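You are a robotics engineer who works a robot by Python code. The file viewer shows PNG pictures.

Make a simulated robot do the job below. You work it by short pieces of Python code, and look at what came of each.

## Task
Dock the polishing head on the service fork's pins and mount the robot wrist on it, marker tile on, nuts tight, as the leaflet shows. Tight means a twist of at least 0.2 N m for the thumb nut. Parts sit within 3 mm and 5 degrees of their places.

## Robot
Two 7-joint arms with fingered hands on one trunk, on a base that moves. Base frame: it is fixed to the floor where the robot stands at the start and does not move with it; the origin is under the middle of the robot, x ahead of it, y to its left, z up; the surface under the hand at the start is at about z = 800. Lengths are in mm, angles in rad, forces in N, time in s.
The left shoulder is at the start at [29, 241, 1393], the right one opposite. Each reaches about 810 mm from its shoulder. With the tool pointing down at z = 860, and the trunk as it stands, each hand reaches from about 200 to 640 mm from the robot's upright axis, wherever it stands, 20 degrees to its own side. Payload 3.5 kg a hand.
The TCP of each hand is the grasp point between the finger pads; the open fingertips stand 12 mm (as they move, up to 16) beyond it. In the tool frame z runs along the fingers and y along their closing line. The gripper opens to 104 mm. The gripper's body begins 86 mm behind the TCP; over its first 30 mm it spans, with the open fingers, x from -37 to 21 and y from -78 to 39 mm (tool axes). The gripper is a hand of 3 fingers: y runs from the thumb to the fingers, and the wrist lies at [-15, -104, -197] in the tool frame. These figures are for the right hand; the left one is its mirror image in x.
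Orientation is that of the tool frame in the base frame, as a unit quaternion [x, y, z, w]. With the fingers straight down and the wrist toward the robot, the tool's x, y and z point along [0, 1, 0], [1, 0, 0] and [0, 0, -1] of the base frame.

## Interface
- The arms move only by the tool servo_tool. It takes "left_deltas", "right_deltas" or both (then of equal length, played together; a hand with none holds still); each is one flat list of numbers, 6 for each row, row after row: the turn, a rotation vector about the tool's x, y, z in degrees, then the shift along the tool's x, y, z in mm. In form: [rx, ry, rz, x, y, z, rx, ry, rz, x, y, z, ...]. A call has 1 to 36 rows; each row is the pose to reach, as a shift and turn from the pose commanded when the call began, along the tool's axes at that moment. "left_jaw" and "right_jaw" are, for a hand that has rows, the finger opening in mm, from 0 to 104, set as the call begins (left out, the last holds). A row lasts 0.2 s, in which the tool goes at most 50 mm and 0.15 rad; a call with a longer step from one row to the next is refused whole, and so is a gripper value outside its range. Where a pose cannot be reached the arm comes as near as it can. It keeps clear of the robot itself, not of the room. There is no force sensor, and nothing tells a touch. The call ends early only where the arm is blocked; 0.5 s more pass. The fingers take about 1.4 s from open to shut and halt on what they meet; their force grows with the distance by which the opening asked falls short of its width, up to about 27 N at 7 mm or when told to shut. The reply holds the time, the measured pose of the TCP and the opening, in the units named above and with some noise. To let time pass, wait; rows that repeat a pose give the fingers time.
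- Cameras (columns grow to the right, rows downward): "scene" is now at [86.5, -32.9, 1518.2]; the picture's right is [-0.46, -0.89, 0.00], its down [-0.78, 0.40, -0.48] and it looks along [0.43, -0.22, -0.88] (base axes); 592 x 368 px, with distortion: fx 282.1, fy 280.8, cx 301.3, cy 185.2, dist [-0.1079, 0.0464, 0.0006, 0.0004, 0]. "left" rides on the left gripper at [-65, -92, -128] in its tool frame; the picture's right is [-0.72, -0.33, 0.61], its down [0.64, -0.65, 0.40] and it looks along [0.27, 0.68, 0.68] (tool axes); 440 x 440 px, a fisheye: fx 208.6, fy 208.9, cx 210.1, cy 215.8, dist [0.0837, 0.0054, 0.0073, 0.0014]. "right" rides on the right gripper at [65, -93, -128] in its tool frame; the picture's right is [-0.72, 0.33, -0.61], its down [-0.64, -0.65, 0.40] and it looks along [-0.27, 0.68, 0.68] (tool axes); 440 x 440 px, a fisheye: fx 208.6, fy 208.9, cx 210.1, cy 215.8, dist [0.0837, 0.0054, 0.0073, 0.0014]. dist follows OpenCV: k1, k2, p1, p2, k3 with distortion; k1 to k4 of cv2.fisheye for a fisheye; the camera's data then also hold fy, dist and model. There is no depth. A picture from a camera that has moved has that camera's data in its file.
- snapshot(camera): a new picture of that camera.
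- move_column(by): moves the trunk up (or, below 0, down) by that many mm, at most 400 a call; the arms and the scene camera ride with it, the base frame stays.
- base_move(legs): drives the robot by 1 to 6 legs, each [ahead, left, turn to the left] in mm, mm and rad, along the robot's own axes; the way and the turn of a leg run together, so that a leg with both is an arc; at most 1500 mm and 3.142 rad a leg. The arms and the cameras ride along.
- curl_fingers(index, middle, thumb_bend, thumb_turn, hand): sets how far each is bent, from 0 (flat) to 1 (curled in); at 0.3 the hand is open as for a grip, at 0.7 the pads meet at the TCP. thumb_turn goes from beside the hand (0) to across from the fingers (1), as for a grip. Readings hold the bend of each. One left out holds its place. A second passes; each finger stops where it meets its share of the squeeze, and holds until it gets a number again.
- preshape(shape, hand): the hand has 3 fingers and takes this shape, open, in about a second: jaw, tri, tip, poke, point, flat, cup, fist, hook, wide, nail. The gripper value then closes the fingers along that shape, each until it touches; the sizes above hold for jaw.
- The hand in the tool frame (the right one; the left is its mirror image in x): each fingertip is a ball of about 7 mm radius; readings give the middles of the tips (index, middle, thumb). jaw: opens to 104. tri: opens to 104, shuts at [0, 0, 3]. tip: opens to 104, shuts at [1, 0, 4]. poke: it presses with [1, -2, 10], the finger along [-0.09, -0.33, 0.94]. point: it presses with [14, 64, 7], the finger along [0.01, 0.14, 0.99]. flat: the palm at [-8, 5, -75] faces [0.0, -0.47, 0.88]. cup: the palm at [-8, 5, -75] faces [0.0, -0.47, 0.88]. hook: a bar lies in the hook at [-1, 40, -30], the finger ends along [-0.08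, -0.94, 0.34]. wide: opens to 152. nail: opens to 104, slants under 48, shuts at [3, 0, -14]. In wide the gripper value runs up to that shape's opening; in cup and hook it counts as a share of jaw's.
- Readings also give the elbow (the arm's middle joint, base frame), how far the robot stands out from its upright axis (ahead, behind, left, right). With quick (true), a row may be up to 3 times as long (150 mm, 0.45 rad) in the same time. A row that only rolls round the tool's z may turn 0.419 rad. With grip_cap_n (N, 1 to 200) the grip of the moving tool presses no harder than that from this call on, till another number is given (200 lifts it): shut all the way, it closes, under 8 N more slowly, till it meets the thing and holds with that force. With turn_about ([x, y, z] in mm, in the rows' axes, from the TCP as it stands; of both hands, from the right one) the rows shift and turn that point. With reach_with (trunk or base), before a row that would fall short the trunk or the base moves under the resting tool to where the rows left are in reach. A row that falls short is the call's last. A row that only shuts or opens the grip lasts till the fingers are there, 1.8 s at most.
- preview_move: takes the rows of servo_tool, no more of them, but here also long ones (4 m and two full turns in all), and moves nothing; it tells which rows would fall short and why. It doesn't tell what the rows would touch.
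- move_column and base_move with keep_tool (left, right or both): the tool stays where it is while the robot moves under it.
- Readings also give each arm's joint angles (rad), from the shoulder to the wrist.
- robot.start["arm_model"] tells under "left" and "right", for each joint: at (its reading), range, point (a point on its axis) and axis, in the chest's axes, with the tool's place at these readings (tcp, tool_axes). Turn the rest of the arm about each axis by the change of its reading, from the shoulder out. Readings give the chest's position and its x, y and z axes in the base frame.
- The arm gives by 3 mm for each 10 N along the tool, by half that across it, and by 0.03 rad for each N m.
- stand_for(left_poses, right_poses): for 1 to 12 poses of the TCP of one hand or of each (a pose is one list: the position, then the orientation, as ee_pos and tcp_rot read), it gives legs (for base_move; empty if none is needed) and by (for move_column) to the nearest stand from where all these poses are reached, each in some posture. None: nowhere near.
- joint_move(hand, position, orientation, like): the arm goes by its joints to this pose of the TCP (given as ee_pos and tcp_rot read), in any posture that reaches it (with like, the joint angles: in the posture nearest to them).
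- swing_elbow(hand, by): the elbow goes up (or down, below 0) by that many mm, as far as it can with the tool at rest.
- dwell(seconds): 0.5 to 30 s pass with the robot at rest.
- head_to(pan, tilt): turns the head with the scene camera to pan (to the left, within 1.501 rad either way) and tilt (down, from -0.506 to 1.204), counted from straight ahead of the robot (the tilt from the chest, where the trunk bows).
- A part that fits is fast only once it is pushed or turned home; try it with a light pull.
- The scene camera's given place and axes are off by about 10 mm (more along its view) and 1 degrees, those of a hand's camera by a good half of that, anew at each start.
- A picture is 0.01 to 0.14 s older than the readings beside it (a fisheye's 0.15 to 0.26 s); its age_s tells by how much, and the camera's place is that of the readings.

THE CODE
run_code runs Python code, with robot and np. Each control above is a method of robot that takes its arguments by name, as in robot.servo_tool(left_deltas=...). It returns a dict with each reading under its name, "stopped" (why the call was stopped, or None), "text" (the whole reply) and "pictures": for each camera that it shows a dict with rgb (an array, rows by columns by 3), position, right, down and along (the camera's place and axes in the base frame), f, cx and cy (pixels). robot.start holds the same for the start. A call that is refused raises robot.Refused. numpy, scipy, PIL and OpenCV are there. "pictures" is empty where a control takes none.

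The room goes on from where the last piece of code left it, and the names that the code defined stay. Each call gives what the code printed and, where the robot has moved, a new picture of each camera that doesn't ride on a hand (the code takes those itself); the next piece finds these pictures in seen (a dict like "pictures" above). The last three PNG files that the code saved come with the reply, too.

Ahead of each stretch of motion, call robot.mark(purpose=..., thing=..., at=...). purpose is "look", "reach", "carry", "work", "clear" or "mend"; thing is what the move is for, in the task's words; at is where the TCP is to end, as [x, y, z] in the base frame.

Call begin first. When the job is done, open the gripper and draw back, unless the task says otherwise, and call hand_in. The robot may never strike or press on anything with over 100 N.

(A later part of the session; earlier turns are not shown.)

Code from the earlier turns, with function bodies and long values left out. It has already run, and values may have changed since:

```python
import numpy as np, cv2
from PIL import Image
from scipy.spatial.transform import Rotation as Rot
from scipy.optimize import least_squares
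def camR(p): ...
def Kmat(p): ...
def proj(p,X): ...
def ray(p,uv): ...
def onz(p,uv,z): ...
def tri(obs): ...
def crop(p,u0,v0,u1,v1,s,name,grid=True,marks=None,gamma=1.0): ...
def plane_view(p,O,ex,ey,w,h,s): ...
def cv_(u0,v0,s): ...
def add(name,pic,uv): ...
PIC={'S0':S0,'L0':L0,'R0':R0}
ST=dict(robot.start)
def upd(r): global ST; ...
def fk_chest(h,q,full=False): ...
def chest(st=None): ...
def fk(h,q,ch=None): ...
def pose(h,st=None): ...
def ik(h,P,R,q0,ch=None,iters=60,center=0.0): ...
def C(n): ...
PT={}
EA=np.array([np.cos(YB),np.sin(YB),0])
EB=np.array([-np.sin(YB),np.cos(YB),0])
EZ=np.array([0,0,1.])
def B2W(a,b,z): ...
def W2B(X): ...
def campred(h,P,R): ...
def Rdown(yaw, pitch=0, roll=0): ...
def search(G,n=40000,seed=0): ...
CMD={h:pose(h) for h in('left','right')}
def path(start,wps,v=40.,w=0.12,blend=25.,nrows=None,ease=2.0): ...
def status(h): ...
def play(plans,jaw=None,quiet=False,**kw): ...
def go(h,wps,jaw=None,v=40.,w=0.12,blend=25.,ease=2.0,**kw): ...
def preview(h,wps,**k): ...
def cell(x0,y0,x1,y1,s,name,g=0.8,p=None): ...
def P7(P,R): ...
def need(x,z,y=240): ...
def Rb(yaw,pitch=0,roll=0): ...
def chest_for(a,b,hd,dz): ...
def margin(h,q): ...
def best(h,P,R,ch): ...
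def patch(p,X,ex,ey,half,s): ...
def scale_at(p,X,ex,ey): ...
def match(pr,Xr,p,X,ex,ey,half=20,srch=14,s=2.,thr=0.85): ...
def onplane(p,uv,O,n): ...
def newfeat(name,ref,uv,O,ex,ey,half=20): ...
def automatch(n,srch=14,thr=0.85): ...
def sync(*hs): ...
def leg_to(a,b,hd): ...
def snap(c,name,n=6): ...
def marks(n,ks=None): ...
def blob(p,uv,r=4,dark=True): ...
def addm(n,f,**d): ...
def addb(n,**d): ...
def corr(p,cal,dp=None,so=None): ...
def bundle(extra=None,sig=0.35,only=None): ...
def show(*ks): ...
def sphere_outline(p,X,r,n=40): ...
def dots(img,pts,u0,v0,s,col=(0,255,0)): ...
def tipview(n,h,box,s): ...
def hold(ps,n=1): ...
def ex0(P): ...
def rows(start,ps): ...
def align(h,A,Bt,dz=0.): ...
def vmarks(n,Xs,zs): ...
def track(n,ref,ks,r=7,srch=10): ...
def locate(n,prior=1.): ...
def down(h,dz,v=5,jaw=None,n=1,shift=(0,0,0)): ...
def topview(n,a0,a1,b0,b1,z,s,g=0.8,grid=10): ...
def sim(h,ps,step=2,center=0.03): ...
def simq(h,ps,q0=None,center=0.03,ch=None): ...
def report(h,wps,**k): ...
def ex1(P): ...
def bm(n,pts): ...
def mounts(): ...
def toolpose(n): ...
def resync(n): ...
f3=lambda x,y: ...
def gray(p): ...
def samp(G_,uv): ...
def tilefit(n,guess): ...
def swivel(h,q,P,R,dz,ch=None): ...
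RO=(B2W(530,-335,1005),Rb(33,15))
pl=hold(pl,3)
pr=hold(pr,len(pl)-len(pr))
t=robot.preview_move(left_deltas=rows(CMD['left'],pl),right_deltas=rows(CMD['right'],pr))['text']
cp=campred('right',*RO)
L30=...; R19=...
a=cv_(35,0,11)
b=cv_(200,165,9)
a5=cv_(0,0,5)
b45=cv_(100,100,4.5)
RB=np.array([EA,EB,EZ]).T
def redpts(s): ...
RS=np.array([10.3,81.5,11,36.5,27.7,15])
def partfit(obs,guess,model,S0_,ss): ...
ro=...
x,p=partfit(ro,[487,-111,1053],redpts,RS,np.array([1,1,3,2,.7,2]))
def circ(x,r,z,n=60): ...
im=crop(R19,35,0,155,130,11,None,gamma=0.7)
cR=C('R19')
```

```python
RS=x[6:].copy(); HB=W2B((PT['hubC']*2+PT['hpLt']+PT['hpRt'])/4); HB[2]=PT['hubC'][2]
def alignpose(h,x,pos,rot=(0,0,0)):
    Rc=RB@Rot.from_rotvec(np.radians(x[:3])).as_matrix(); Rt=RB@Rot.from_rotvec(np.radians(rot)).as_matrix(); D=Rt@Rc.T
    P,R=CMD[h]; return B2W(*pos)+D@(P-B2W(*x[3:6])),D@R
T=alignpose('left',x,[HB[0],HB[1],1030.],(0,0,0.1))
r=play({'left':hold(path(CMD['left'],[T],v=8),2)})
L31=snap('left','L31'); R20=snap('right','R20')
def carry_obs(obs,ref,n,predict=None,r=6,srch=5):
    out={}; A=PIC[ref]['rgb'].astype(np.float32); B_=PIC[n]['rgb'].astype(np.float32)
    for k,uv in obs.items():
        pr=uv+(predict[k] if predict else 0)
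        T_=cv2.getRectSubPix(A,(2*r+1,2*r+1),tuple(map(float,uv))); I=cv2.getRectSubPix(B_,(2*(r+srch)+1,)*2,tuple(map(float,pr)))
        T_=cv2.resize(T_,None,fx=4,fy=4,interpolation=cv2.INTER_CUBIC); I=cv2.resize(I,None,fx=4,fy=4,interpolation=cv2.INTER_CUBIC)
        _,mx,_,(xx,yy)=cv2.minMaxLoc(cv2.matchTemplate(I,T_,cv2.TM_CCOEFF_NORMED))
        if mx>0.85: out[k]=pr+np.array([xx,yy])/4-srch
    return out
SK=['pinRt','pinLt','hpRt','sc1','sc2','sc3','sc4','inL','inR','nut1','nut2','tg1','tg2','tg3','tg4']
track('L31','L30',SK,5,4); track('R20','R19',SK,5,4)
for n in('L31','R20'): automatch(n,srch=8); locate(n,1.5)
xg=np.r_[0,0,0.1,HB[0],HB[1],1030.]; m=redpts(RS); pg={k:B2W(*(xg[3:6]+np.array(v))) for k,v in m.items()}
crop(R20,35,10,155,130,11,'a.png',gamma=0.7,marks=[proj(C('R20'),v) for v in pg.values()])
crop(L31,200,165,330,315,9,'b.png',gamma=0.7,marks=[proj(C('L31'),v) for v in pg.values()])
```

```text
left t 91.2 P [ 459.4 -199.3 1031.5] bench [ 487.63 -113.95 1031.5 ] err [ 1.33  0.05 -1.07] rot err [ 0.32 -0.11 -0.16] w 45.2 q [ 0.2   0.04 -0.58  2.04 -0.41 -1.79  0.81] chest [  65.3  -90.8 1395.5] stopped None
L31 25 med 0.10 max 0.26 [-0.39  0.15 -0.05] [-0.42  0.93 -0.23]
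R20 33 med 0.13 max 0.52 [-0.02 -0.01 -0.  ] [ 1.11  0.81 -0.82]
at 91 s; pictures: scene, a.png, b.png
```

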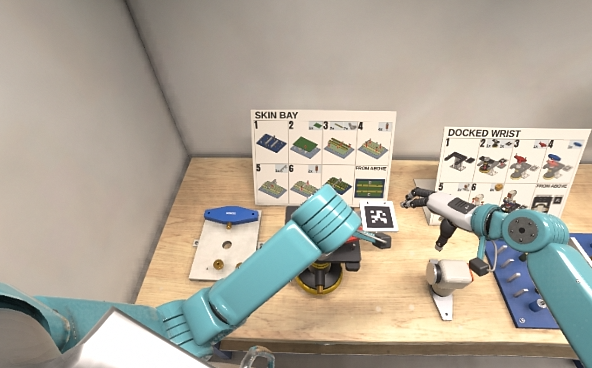

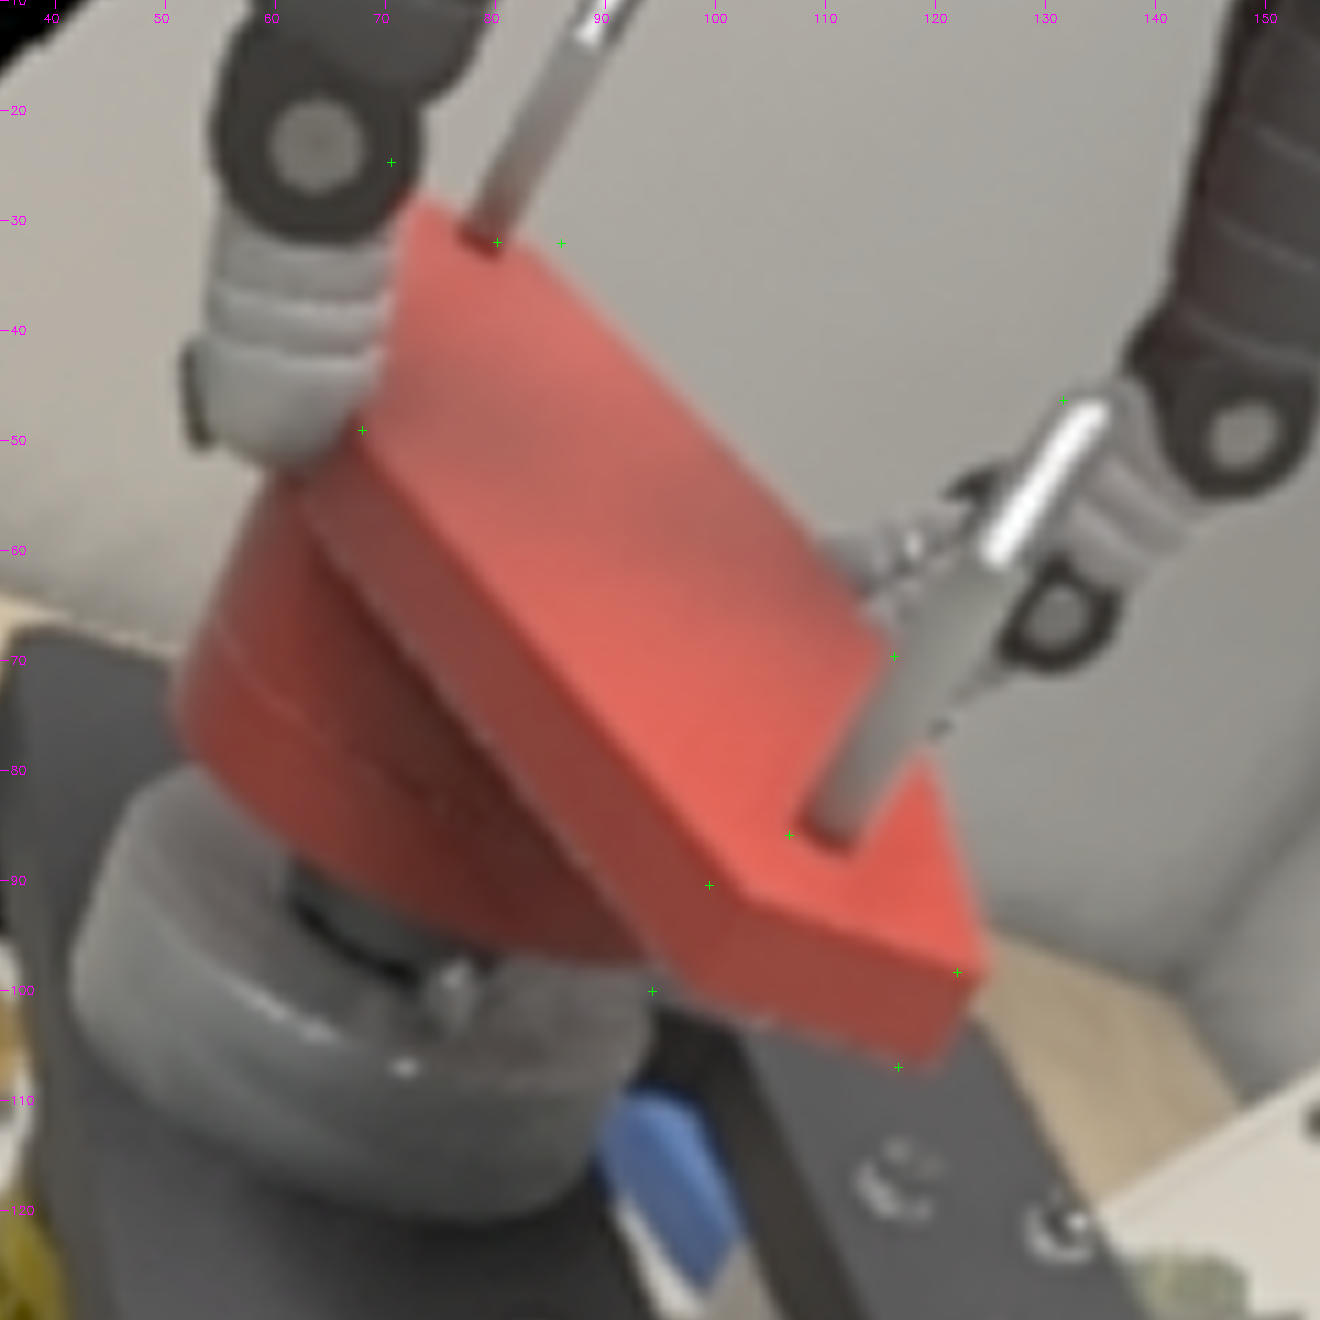

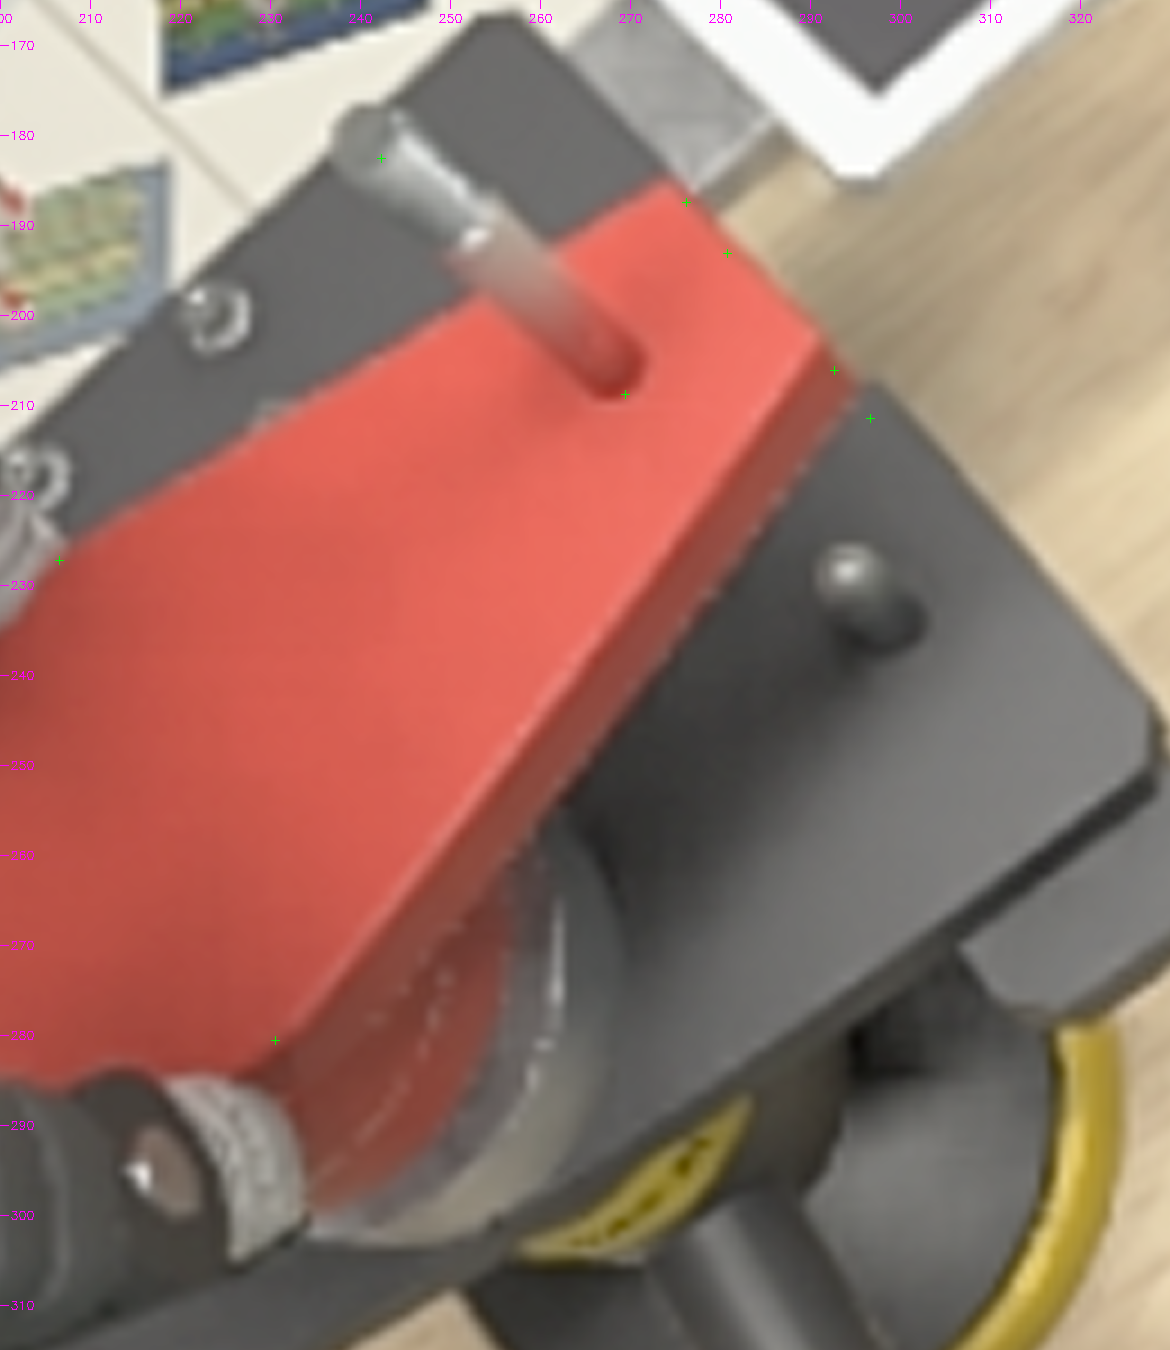

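```python
a=cv_(35,10,11); b=cv_(200,165,9)
ro={'R20':{k:np.array(a(*v)) for k,v in dict(FRt=(745,888),BRt=(992,975),BRb=(925,1072),Rb=(826,833),Rt=(1105,400),Lb=(484,243)).items()},
    'L31':{k:np.array(b(*v)) for k,v in dict(BRt=(671,177),FRt=(821,339),FRb=(857,384),Rb=(609,363),Rt=(366,140),fFR=(279,1035),fBR=(55,558)).items()}}
x,p=partfit(ro,[487,-111,1030],redpts,RS,np.ones(6)*0.1)
Rr=Rot.from_rotvec(np.radians(x[:3])); print('spigot bottom',x[3:6]+Rr.apply([0,0,-48.5]),'hub',HB,ST['left_fingertips'],ST['left_bend'])
```

```text
rot [-0.63  0.11  1.49] pos [ 487.31 -112.01 1030.17] shape [10.82 81.96  9.31 38.82 27.25 15.47] sd [0.17 0.41 0.17 0.23 0.14 0.24]
{'R20': {'FRt': [0.2, 0.0], 'BRt': [-0.3, -0.3], 'BRb': [0.4, -0.5], 'Rb': [-0.7, 0.3], 'Rt': [-1.1, 0.2], 'Lb': [-0.2, -0.1]}, 'L31': {'BRt': [-0.3, 0.1], 'FRt': [-0.1, -0.2], 'FRb': [0.2, 0.2], 'Rb': [0.4, 0.8], 'Rt': [-0.4, -0.8], 'fFR': [0.2, -1.0], 'fBR': [-0.1, -0.3]}}
spigot bottom [ 487.22 -112.54  981.68] hub [ 487.11 -111.47  978.34] [[-5.5, 31.8, 3.5], [12.3, 32.4, 3.6], [-2.0, -32.1, 2.7]] [0.51, 0.51, 0.55, 0.99]
at 91 s; pictures: none, as the robot has not moved
```

```python
T1=alignpose('left',x,[HB[0],HB[1],1028.5],(0,0,0.1)); R=T1[1]; P=T1[0]
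r=play({'left':[((CMD['left'][0]+P)/2,Rot.from_matrix([CMD['left'][1],R]).mean().as_matrix()),(P,R)]+[(P-[0,0,d],R) for d in(1.5,4,7,9.5,10.5,10.5)]}); print(ST['left_fingertips'])
L32=snap('left','L32'); R21=snap('right','R21')
Image.fromarray(np.hstack([crop(R21,30,10,150,130,7,None,gamma=0.7),crop(L32,200,175,320,295,7,None,gamma=0.7)])).save('a.png')
```

```text
left t 92.8 P [ 460.4 -199.4 1019.4] bench [ 488.63 -113.87 1019.4 ] err [ 2.48 -0.63 -0.97] rot err [ 0.18 -0.09  0.34] w 45.2 q [ 0.18  0.05 -0.58  2.02 -0.41 -1.75  0.82] chest [  65.6  -90.9 1395.5] stopped None
[[-5.5, 31.8, 3.5], [11.5, 32.6, 4.7], [0.4, -31.6, 2.9]]
at 93 s; pictures: scene, a.png
```

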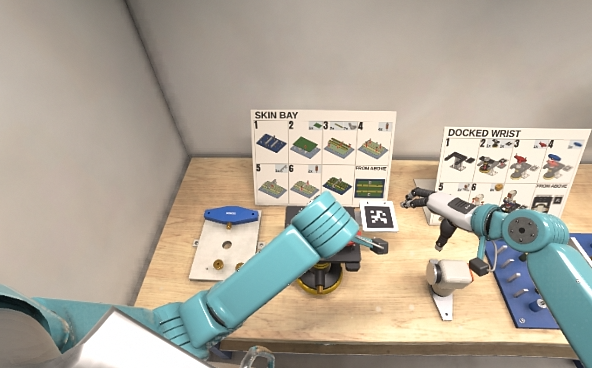

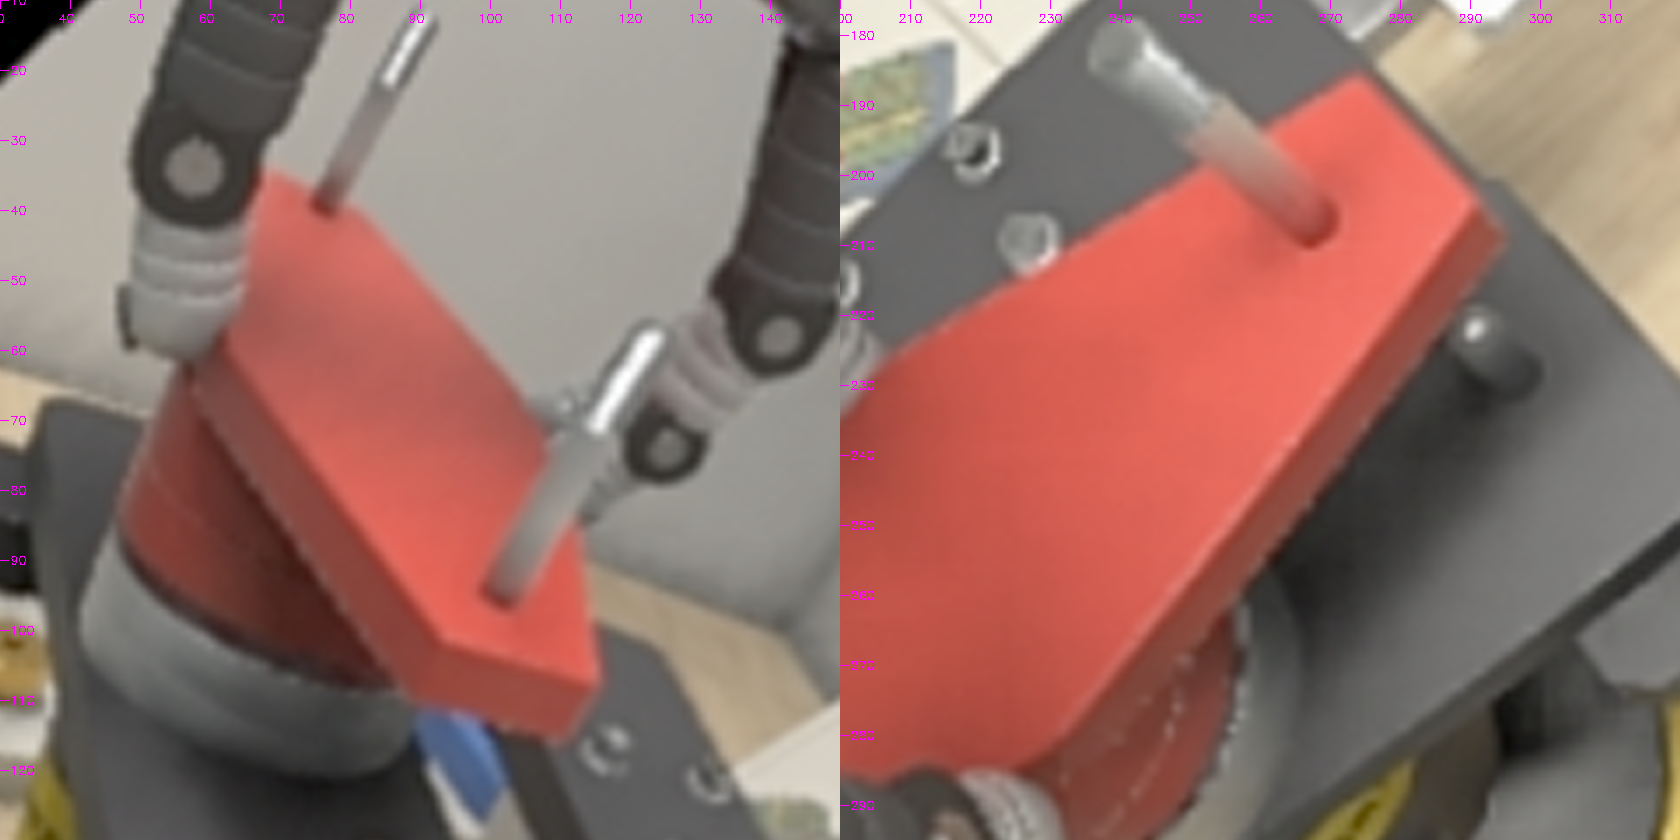

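```python
r=down('left',5.8,v=3,n=0)
R22=snap('right','R22')
P,R=CMD['left']
robot.mark(purpose='clear',thing='red adapter plate',at=(P+[0,0,60]).tolist())
r=play({'left':[(P+[0,0,0.7],R),(P+[0,0,1.5],R),(P+[0,0,2],R),(P+[0,0,2.5],R)]},{'left':82}); print(ST['left_fingertips'])
L33=snap('left','L33'); R23=snap('right','R23')
Image.fromarray(np.hstack([crop(R22,30,10,150,130,7,None,gamma=0.7),crop(R23,30,10,150,130,7,None,gamma=0.7)])).save('a.png')
crop(L33,150,160,330,330,7,'b.png',gamma=0.7)
```

```text
left t 93.6 P [ 459.2 -199.4 1016.1] bench [ 487.45 -114.08 1016.1 ] err [ 1.28 -0.63  1.53] rot err [ 0.09 -0.16  0.58] w 45.3 q [ 0.18  0.05 -0.59  2.01 -0.41 -1.74  0.83] chest [  64.4  -89.1 1394. ] stopped None
left t 95.7 P [ 458.7 -199.4 1016.3] bench [ 486.96 -114.17 1016.3 ] err [ 0.78 -0.63 -0.77] rot err [ 0.18 -0.09  0.34] w 84.4 q [ 0.18  0.05 -0.58  2.01 -0.4  -1.74  0.82] chest [  64.3  -89.2 1393.9] stopped None
[[-6.0, 47.7, 3.5], [10.4, 48.9, 4.3], [0.1, -48.8, 3.0]]
at 96 s; pictures: scene, a.png, b.png
```

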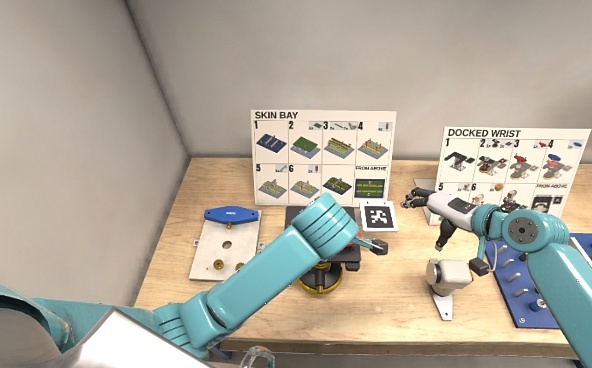

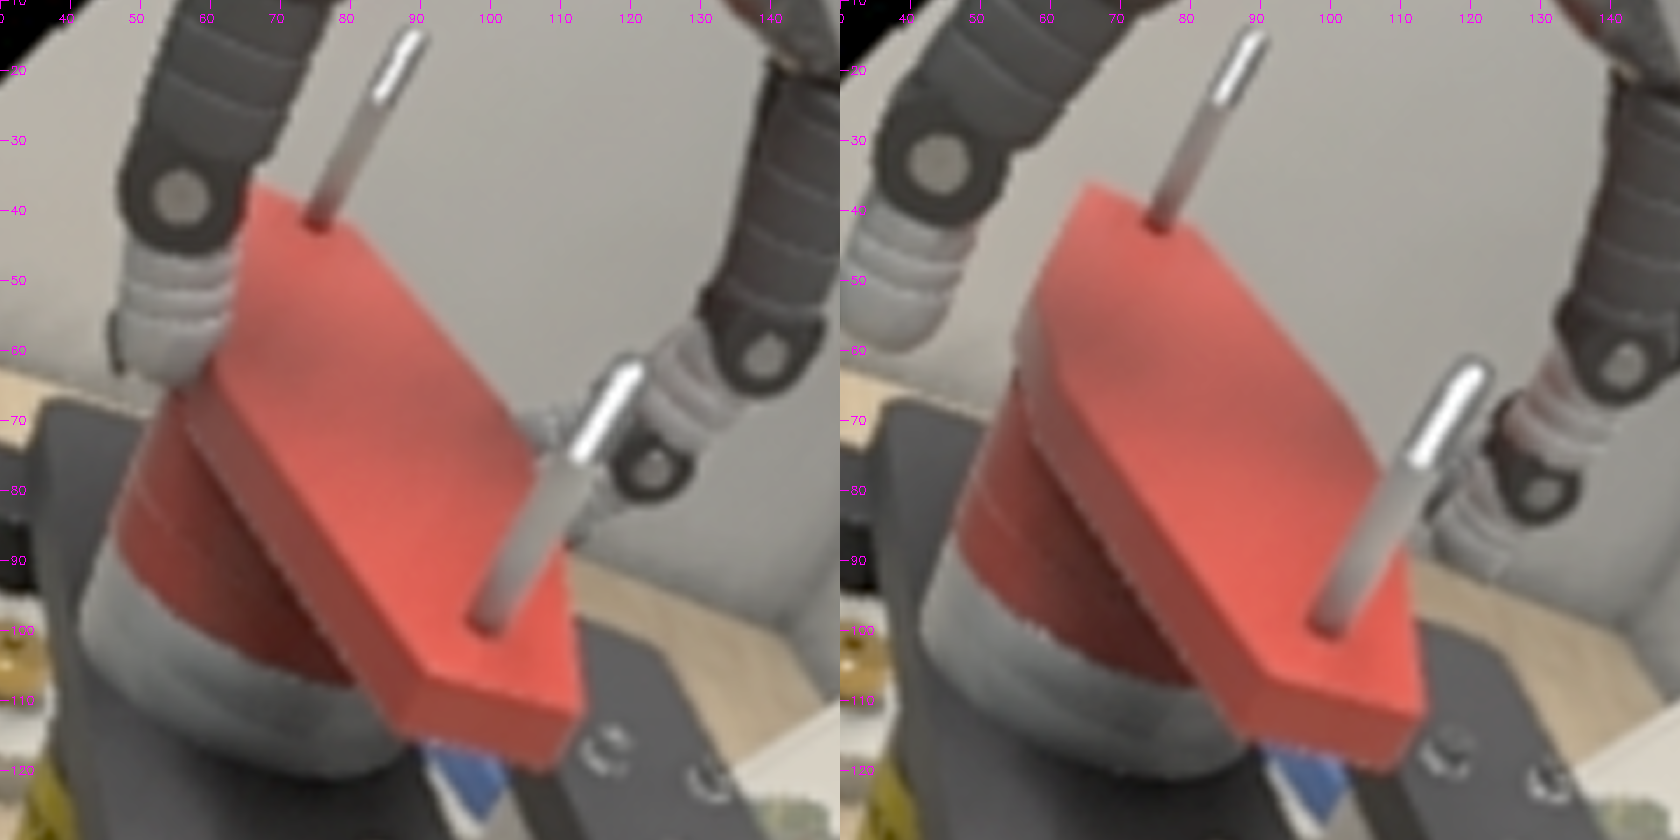

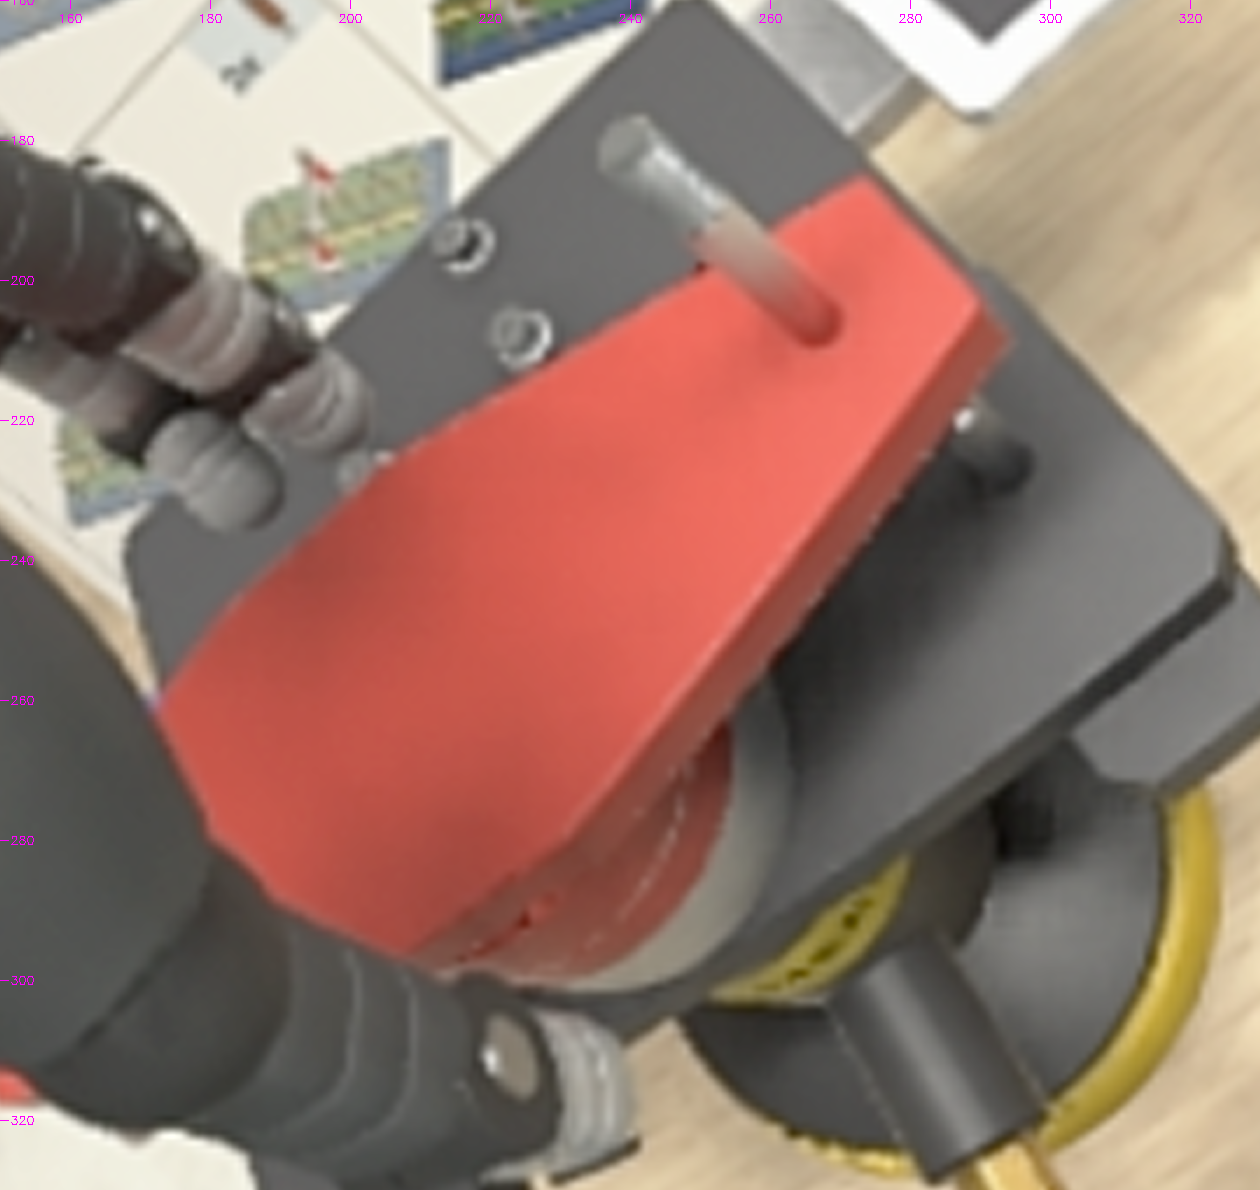

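```python
track('L33','L31',SK,5,4); track('R23','R20',SK,5,4)
for n in('L33','R23'): automatch(n,srch=8)
a=cv_(30,10,7); b=cv_(150,160,7)
addm('R23',a,sLt=(1256-840,32),sRt=(1474-840,367),sLb=(1157-840,226),sRb=(1328-840,624),rFRt=(1268-840,668),rBRt=(1427-840,712))
addm('L33',b,sRt=(627,146),sRb=(816,318),rFRt=(980,303),rBRt=(869,175))
BC=W2B((PT['bluL']+PT['bluR'])/2); print(BC)
BG=B2W(BC[0],BC[1]-16.5,BC[2]-5)
robot.mark(purpose='reach',thing='blue force plate',at=BG.tolist())
P,R=CMD['left']
pl=report('left',[(P+[0,0,55],Rb(0)),(B2W(540,0,1060),Rb(0)),(B2W(650,130,930),Rb(0)),(BG+[0,0,42],Rb(0))],v=38,blend=25)
sync('right'); RO=(B2W(535,-325,1085),Rb(33,15)); pr=path(CMD['right'],[RO],v=14)
r=play({'left':hold(pl,2),'right':pr}); print(W2B(ST['left_elbow']))
L34=snap('left','L34'); R24=snap('right','R24'); S13=snap('scene','S13')
crop(L34,130,140,350,360,6,'a.png',gamma=0.8,marks=marks('L34'))
crop(R24,20,50,160,210,8,'b.png',gamma=0.8,marks=marks('R24'))
crop(S13,265,195,400,290,10,'c.png',gamma=0.8)
```

```text
[661.73 151.7  839.13]
14 0 elbow b range 103.0 243.0 zmin 1099.0 q4max 2.22 q6min -1.87 err 0.0 end [ 0.15  0.43 -0.05  1.35  0.17 -0.88  0.44] [ 294.  230. 1124.]
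14 0.03 elbow b range 99.0 234.0 zmin 1099.0 q4max 2.22 q6min -1.86 err 0.0 end [ 0.15  0.4  -0.02  1.35  0.16 -0.88  0.41] [ 292.  225. 1122.]
left t 99.0 P [674.6  16.8 876.4] bench [660.72 137.15 876.4 ] err [-0.64  2.09  0.27] rot err [ 0.15 -0.18 -0.  ] w 84.4 q [ 0.15  0.44 -0.07  1.35  0.17 -0.87  0.46] chest [  64.3  -89.2 1393.9] stopped None
right t 99.0 P [ 468.4 -417.2 1086.2] bench [ 535.45 -326.73 1086.2 ] err [ 0.13 -1.78  1.2 ] rot err [-0.12 -0.03  0.16] w 103.4 q [ 0.68  0.38 -0.63  1.58  0.99 -1.04 -0.37] chest [  64.3  -89.2 1393.9] stopped None
[ 293.45  231.4  1127.  ]
at 99 s; pictures: scene, a.png, b.png, c.png
```

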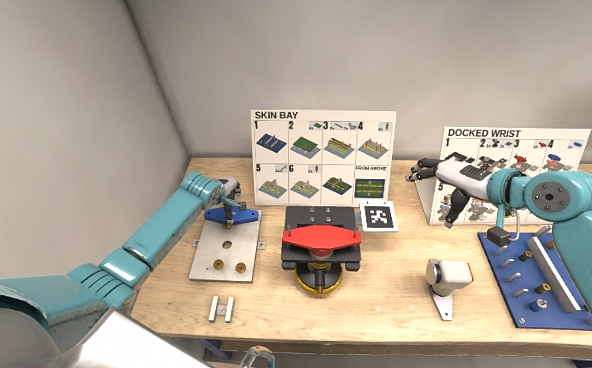

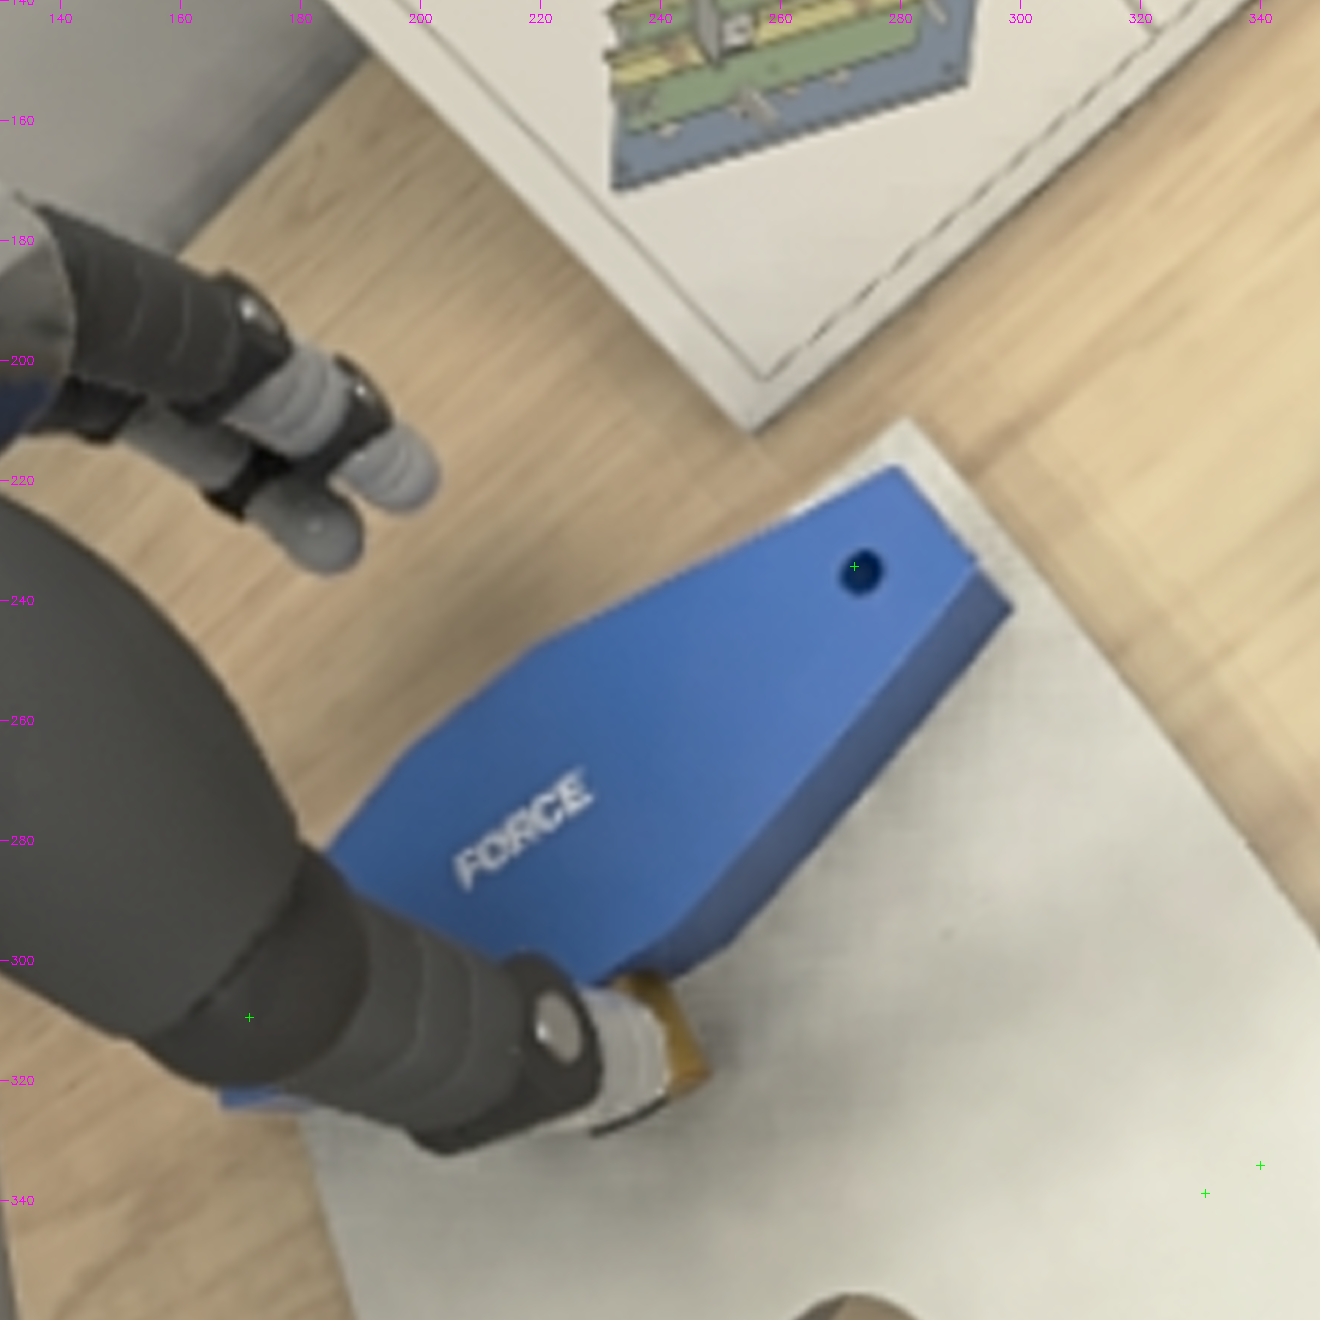

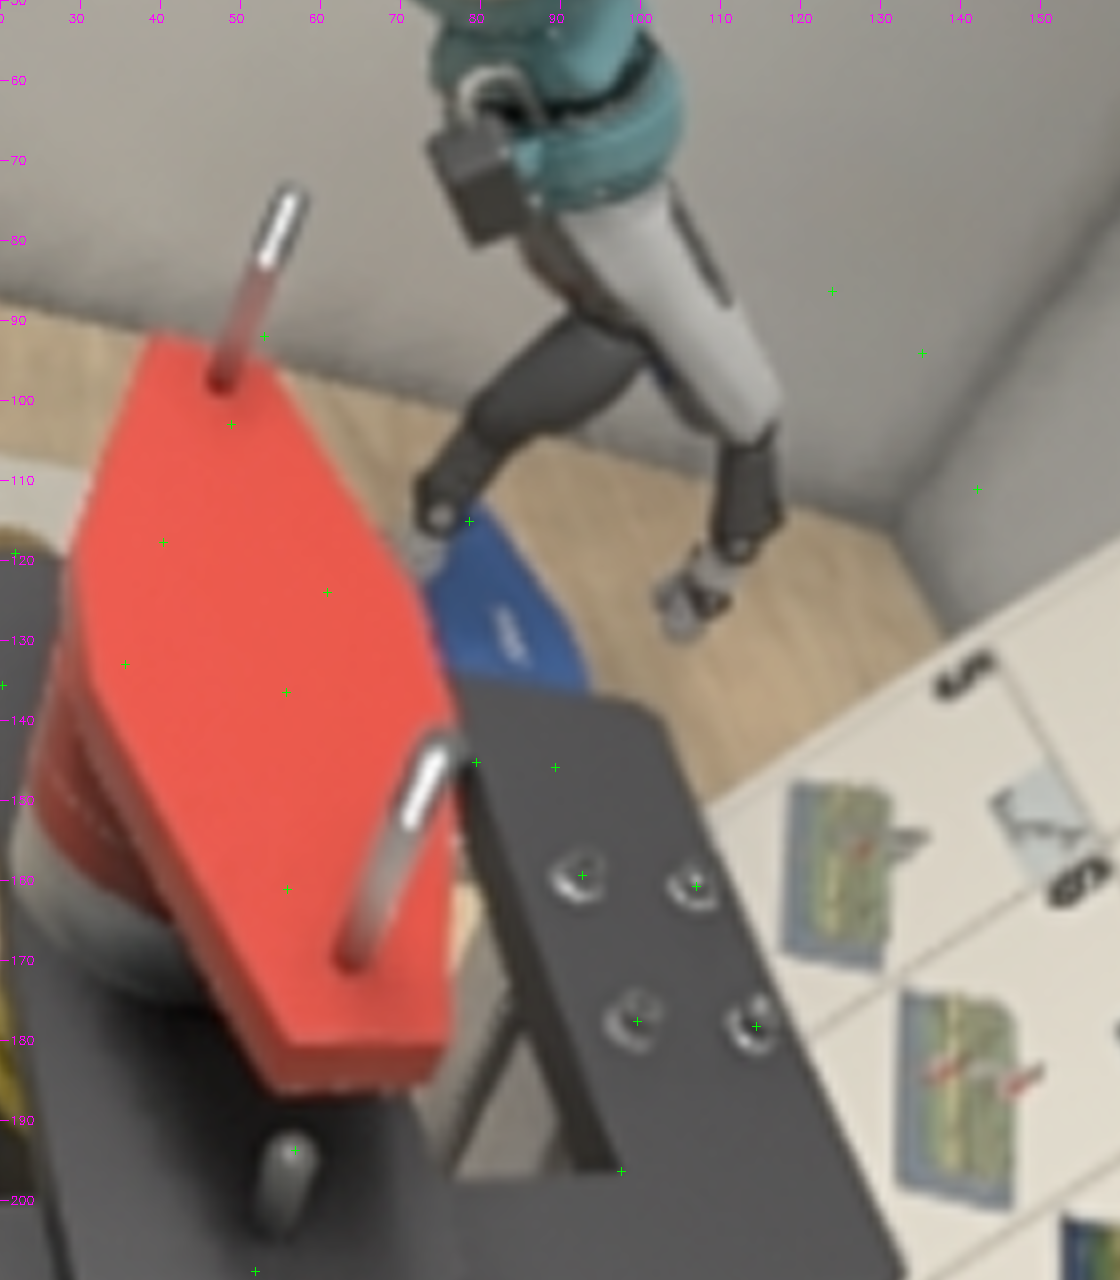

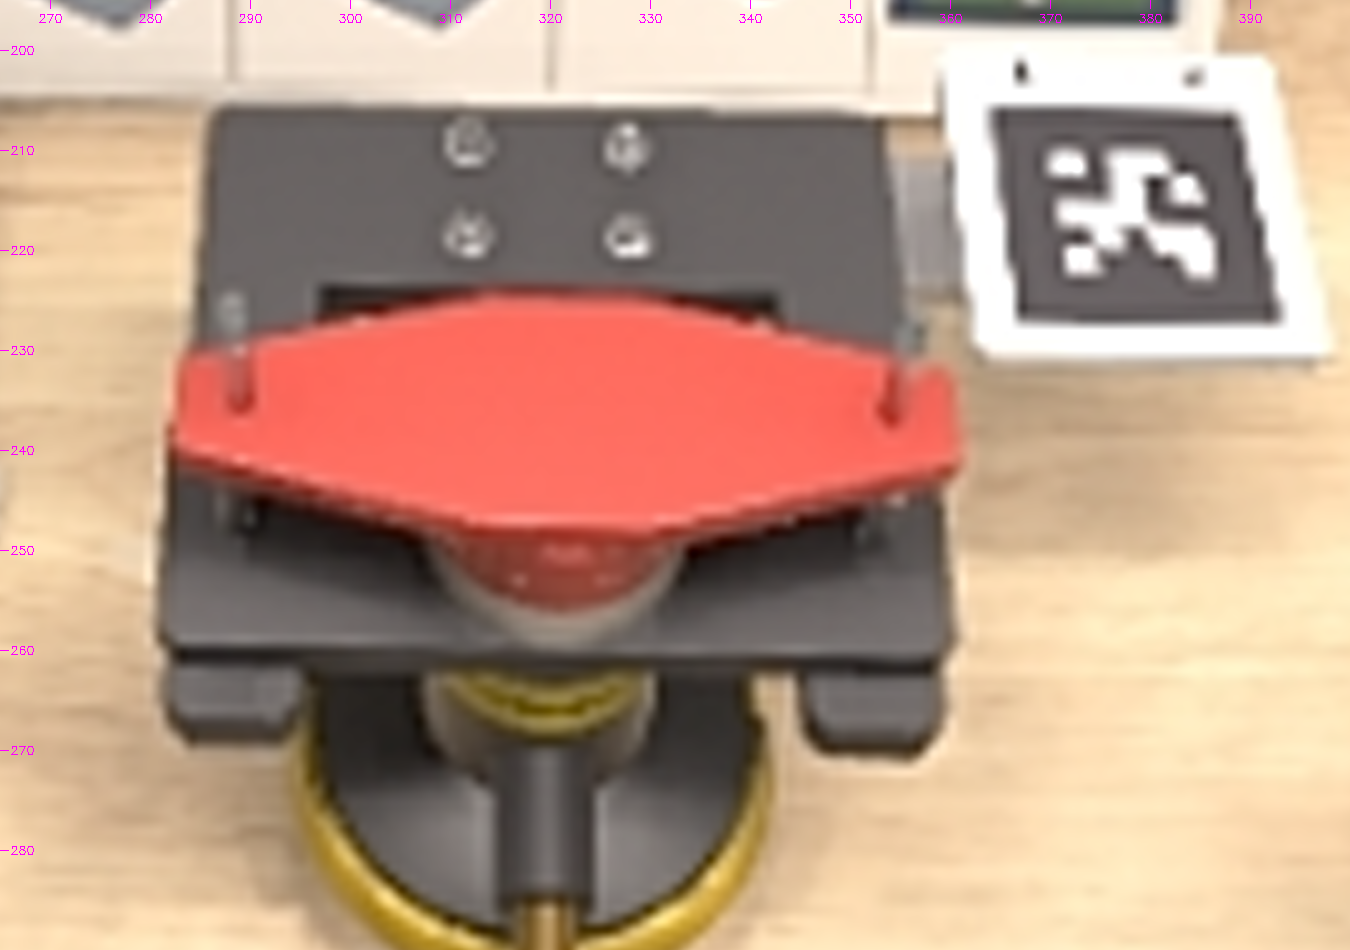

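```python
a=cv_(20,50,8); b=cv_(265,195,10); c=cv_(130,140,6)
addm('R24',a,sLt=(293,192),sRt=(441,742),sLb=(220,384),sRb=(351,959),rFRt=(288,1044),rBRt=(447,1046),sc1=(694,887),sc2=(755,1027),sc3=(579,877),sc4=(635,1021),inR=(622,1172),pinRt=(293,1149))
addm('S13',b,sLt=(231,301),sLb=(240,403),sRb=(890,414),sc1=(467,143),sc2=(626,146),sc3=(467,236),sc4=(629,238),inL=(319,286),inR=(778,292),tg1=(991,107),tg2=(1240,113),tg3=(1285,323),tg4=(1017,321))
addm('L34',c,bluR=(861,572))
for n in('R24','S13','L34'): automatch(n,srch=8)
def ex2(P):
    o=ex1(P)
    for g in(['sLt','sRt'],['sLb','sRb','rFRt','rBRt'],['tg1','tg2','tg3','tg4']):
        z=np.array([P[k][2] for k in g if k in P]); o+=list((z-z.mean())/0.3)
    for t,b in(('sLt','sLb'),('sRt','sRb')): o+=list((P[t][:2]-P[b][:2])/0.3)
    return o
bundle(ex2,only=['R23','R24','S13','L33','L34'])
show('sLt','sLb','sRt','sRb','rFRt','rBRt','hubC','bluL','bluR','spot0'); print(np.linalg.norm(PT['sLt']-PT['sRt']),np.linalg.norm(PT['bluL']-PT['bluR']))
zb=PT['bluR'][2]; c_=C('L34')
print([W2B(onz(c_,c(*xy),zb)).round(1).tolist() for xy in[(897,463),(976,560),(535,647),(410,748),(677,927),(861,572),(840,572),(884,572)]])
X=onz(c_,c(976,560),zb); print([(d,proj(c_,X-[0,0,d])-c(1015,608)) for d in(18,20,22,24)])
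```

```text
scene [-0.57 -0.32  0.45] [4.66 0.96 8.2 ] sd [0.07 0.06 0.06] [0.7  1.2  1.25]
left [-0.52 -0.12 -0.04] [ 7.68 -3.56  3.24] sd [0.06 0.05 0.05] [0.97 0.68 1.06]
right [ 0.23 -0.26 -0.1 ] [2.03 4.41 8.73] sd [0.05 0.06 0.05] [1.06 0.88 0.94]
stands [(np.float64(-0.01), array([ 0.36, -0.85])), (np.float64(0.0), array([-0.,  0.]))]
L33 27 rms 0.19 [0.09 0.05 0.1 ] [ 0.31 -1.09 -0.83] []
L34 8 rms 0.06 [-0.01 -0.05  0.03] [0.91 0.03 0.45] []
R23 39 rms 0.20 [-0.01 -0.02  0.01] [ 0.53  0.47 -0.87] []
R24 46 rms 0.18 [-0.07  0.04 -0.  ] [ 0.31 -0.04  0.65] []
S13 43 rms 0.15 [-0.01  0.01 -0.02] [ 0.24  0.08 -0.12] []
sLt [ 487.08  -42.77 1052.07] | sLb [ 487.19  -42.8  1014.26] | sRt [ 487.02 -179.05 1051.87] | sRb [ 487.29 -179.11 1014.46] | rFRt [ 476.09 -192.88 1013.9 ] | rBRt [ 497.4  -193.38 1014.11] | hubC [ 487.01 -111.35  977.21] | bluL [661.51 219.44 837.89] | bluR [661.63  83.71 837.95] | spot0 [442.38 -72.36 800.15] | 
136.28571883199277 135.72429877742573
[[672.2, 69.8, 838.0], [651.5, 69.5, 838.0], [688.8, 136.1, 838.0], [688.7, 166.6, 838.0], [633.4, 134.4, 838.0], [661.6, 83.8, 838.0], [663.8, 86.3, 838.0], [659.2, 81.0, 838.0]]
[(18, array([-0.43, -1.39])), (20, array([ 0.18, -0.72])), (22, array([ 0.79, -0.06])), (24, array([1.38, 0.59]))]
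at 99 s; pictures: none, as the robot has not moved
```

```python
resync('L34'); BC=W2B((PT['bluL']+PT['bluR'])/2)
G=B2W(661.2,135.8,832.5)
r=play({'left':path(CMD['left'],[(G+[0,0,22],Rb(0)),(G,Rb(0))],v=14,blend=5)})
r=play({'left':[CMD['left']]},{'left':0}); print(ST['left_fingertips'],ST['left_bend'])
L35=snap('left','L35')
robot.mark(purpose='carry',thing='blue force plate',at=B2W(487.1,-126.7,1030).tolist())
P,R=CMD['left']
r=play({'left':hold(path(CMD['left'],[(P+[0,0,25],R)],v=8),0)}); print(ST['left_fingertips'],ST['left_bend'])
L36=snap('left','L36')
Image.fromarray(np.hstack([crop(PIC[n],130,175,310,345,5,None,gamma=0.7) for n in('L35','L36')])).save('a.png')
```

```text
camera says [660.55 135.74 876.36] vs cmd [-1.18  0.53  0.23] vs reading [-0.17 -1.41 -0.04] [ 0.15 -0.2   0.04]
left t 100.5 P [677.   14.8 831.4] bench [663.44 135.61 831.4 ] err [ 2.17 -0.59 -1.1 ] rot err [ 0.23 -0.1   0.16] w 84.4 q [ 0.2   0.4  -0.09  1.14  0.14 -0.71  0.45] chest [  64.3  -89.2 1393.9] stopped None
left t 102.8 P [677.   14.7 831.3] bench [663.46 135.51 831.3 ] err [ 2.17 -0.69 -1.2 ] rot err [ 0.23 -0.1   0.16] w 45.9 q [ 0.2   0.4  -0.09  1.14  0.14 -0.71  0.45] chest [  64.4  -89.3 1393.9] stopped None
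[[-5.9, 28.8, 3.3], [10.9, 30.9, 3.6], [-0.9, -33.7, 3.0]] [0.53, 0.51, 0.54, 1.0]
left t 104.5 P [676.6  13.6 857. ] bench [663.26 134.36 857.  ] err [ 1.77 -1.79 -0.5 ] rot err [0.03 0.32 0.16] w 44.2 q [ 0.18  0.42 -0.07  1.26  0.17 -0.81  0.45] chest [  64.7  -89.2 1393.9] stopped None
[[-5.9, 28.8, 3.3], [11.3, 32.4, 3.9], [0.2, -33.2, 3.5]] [0.53, 0.51, 0.55, 1.0]
at 104 s; pictures: scene, a.png
```

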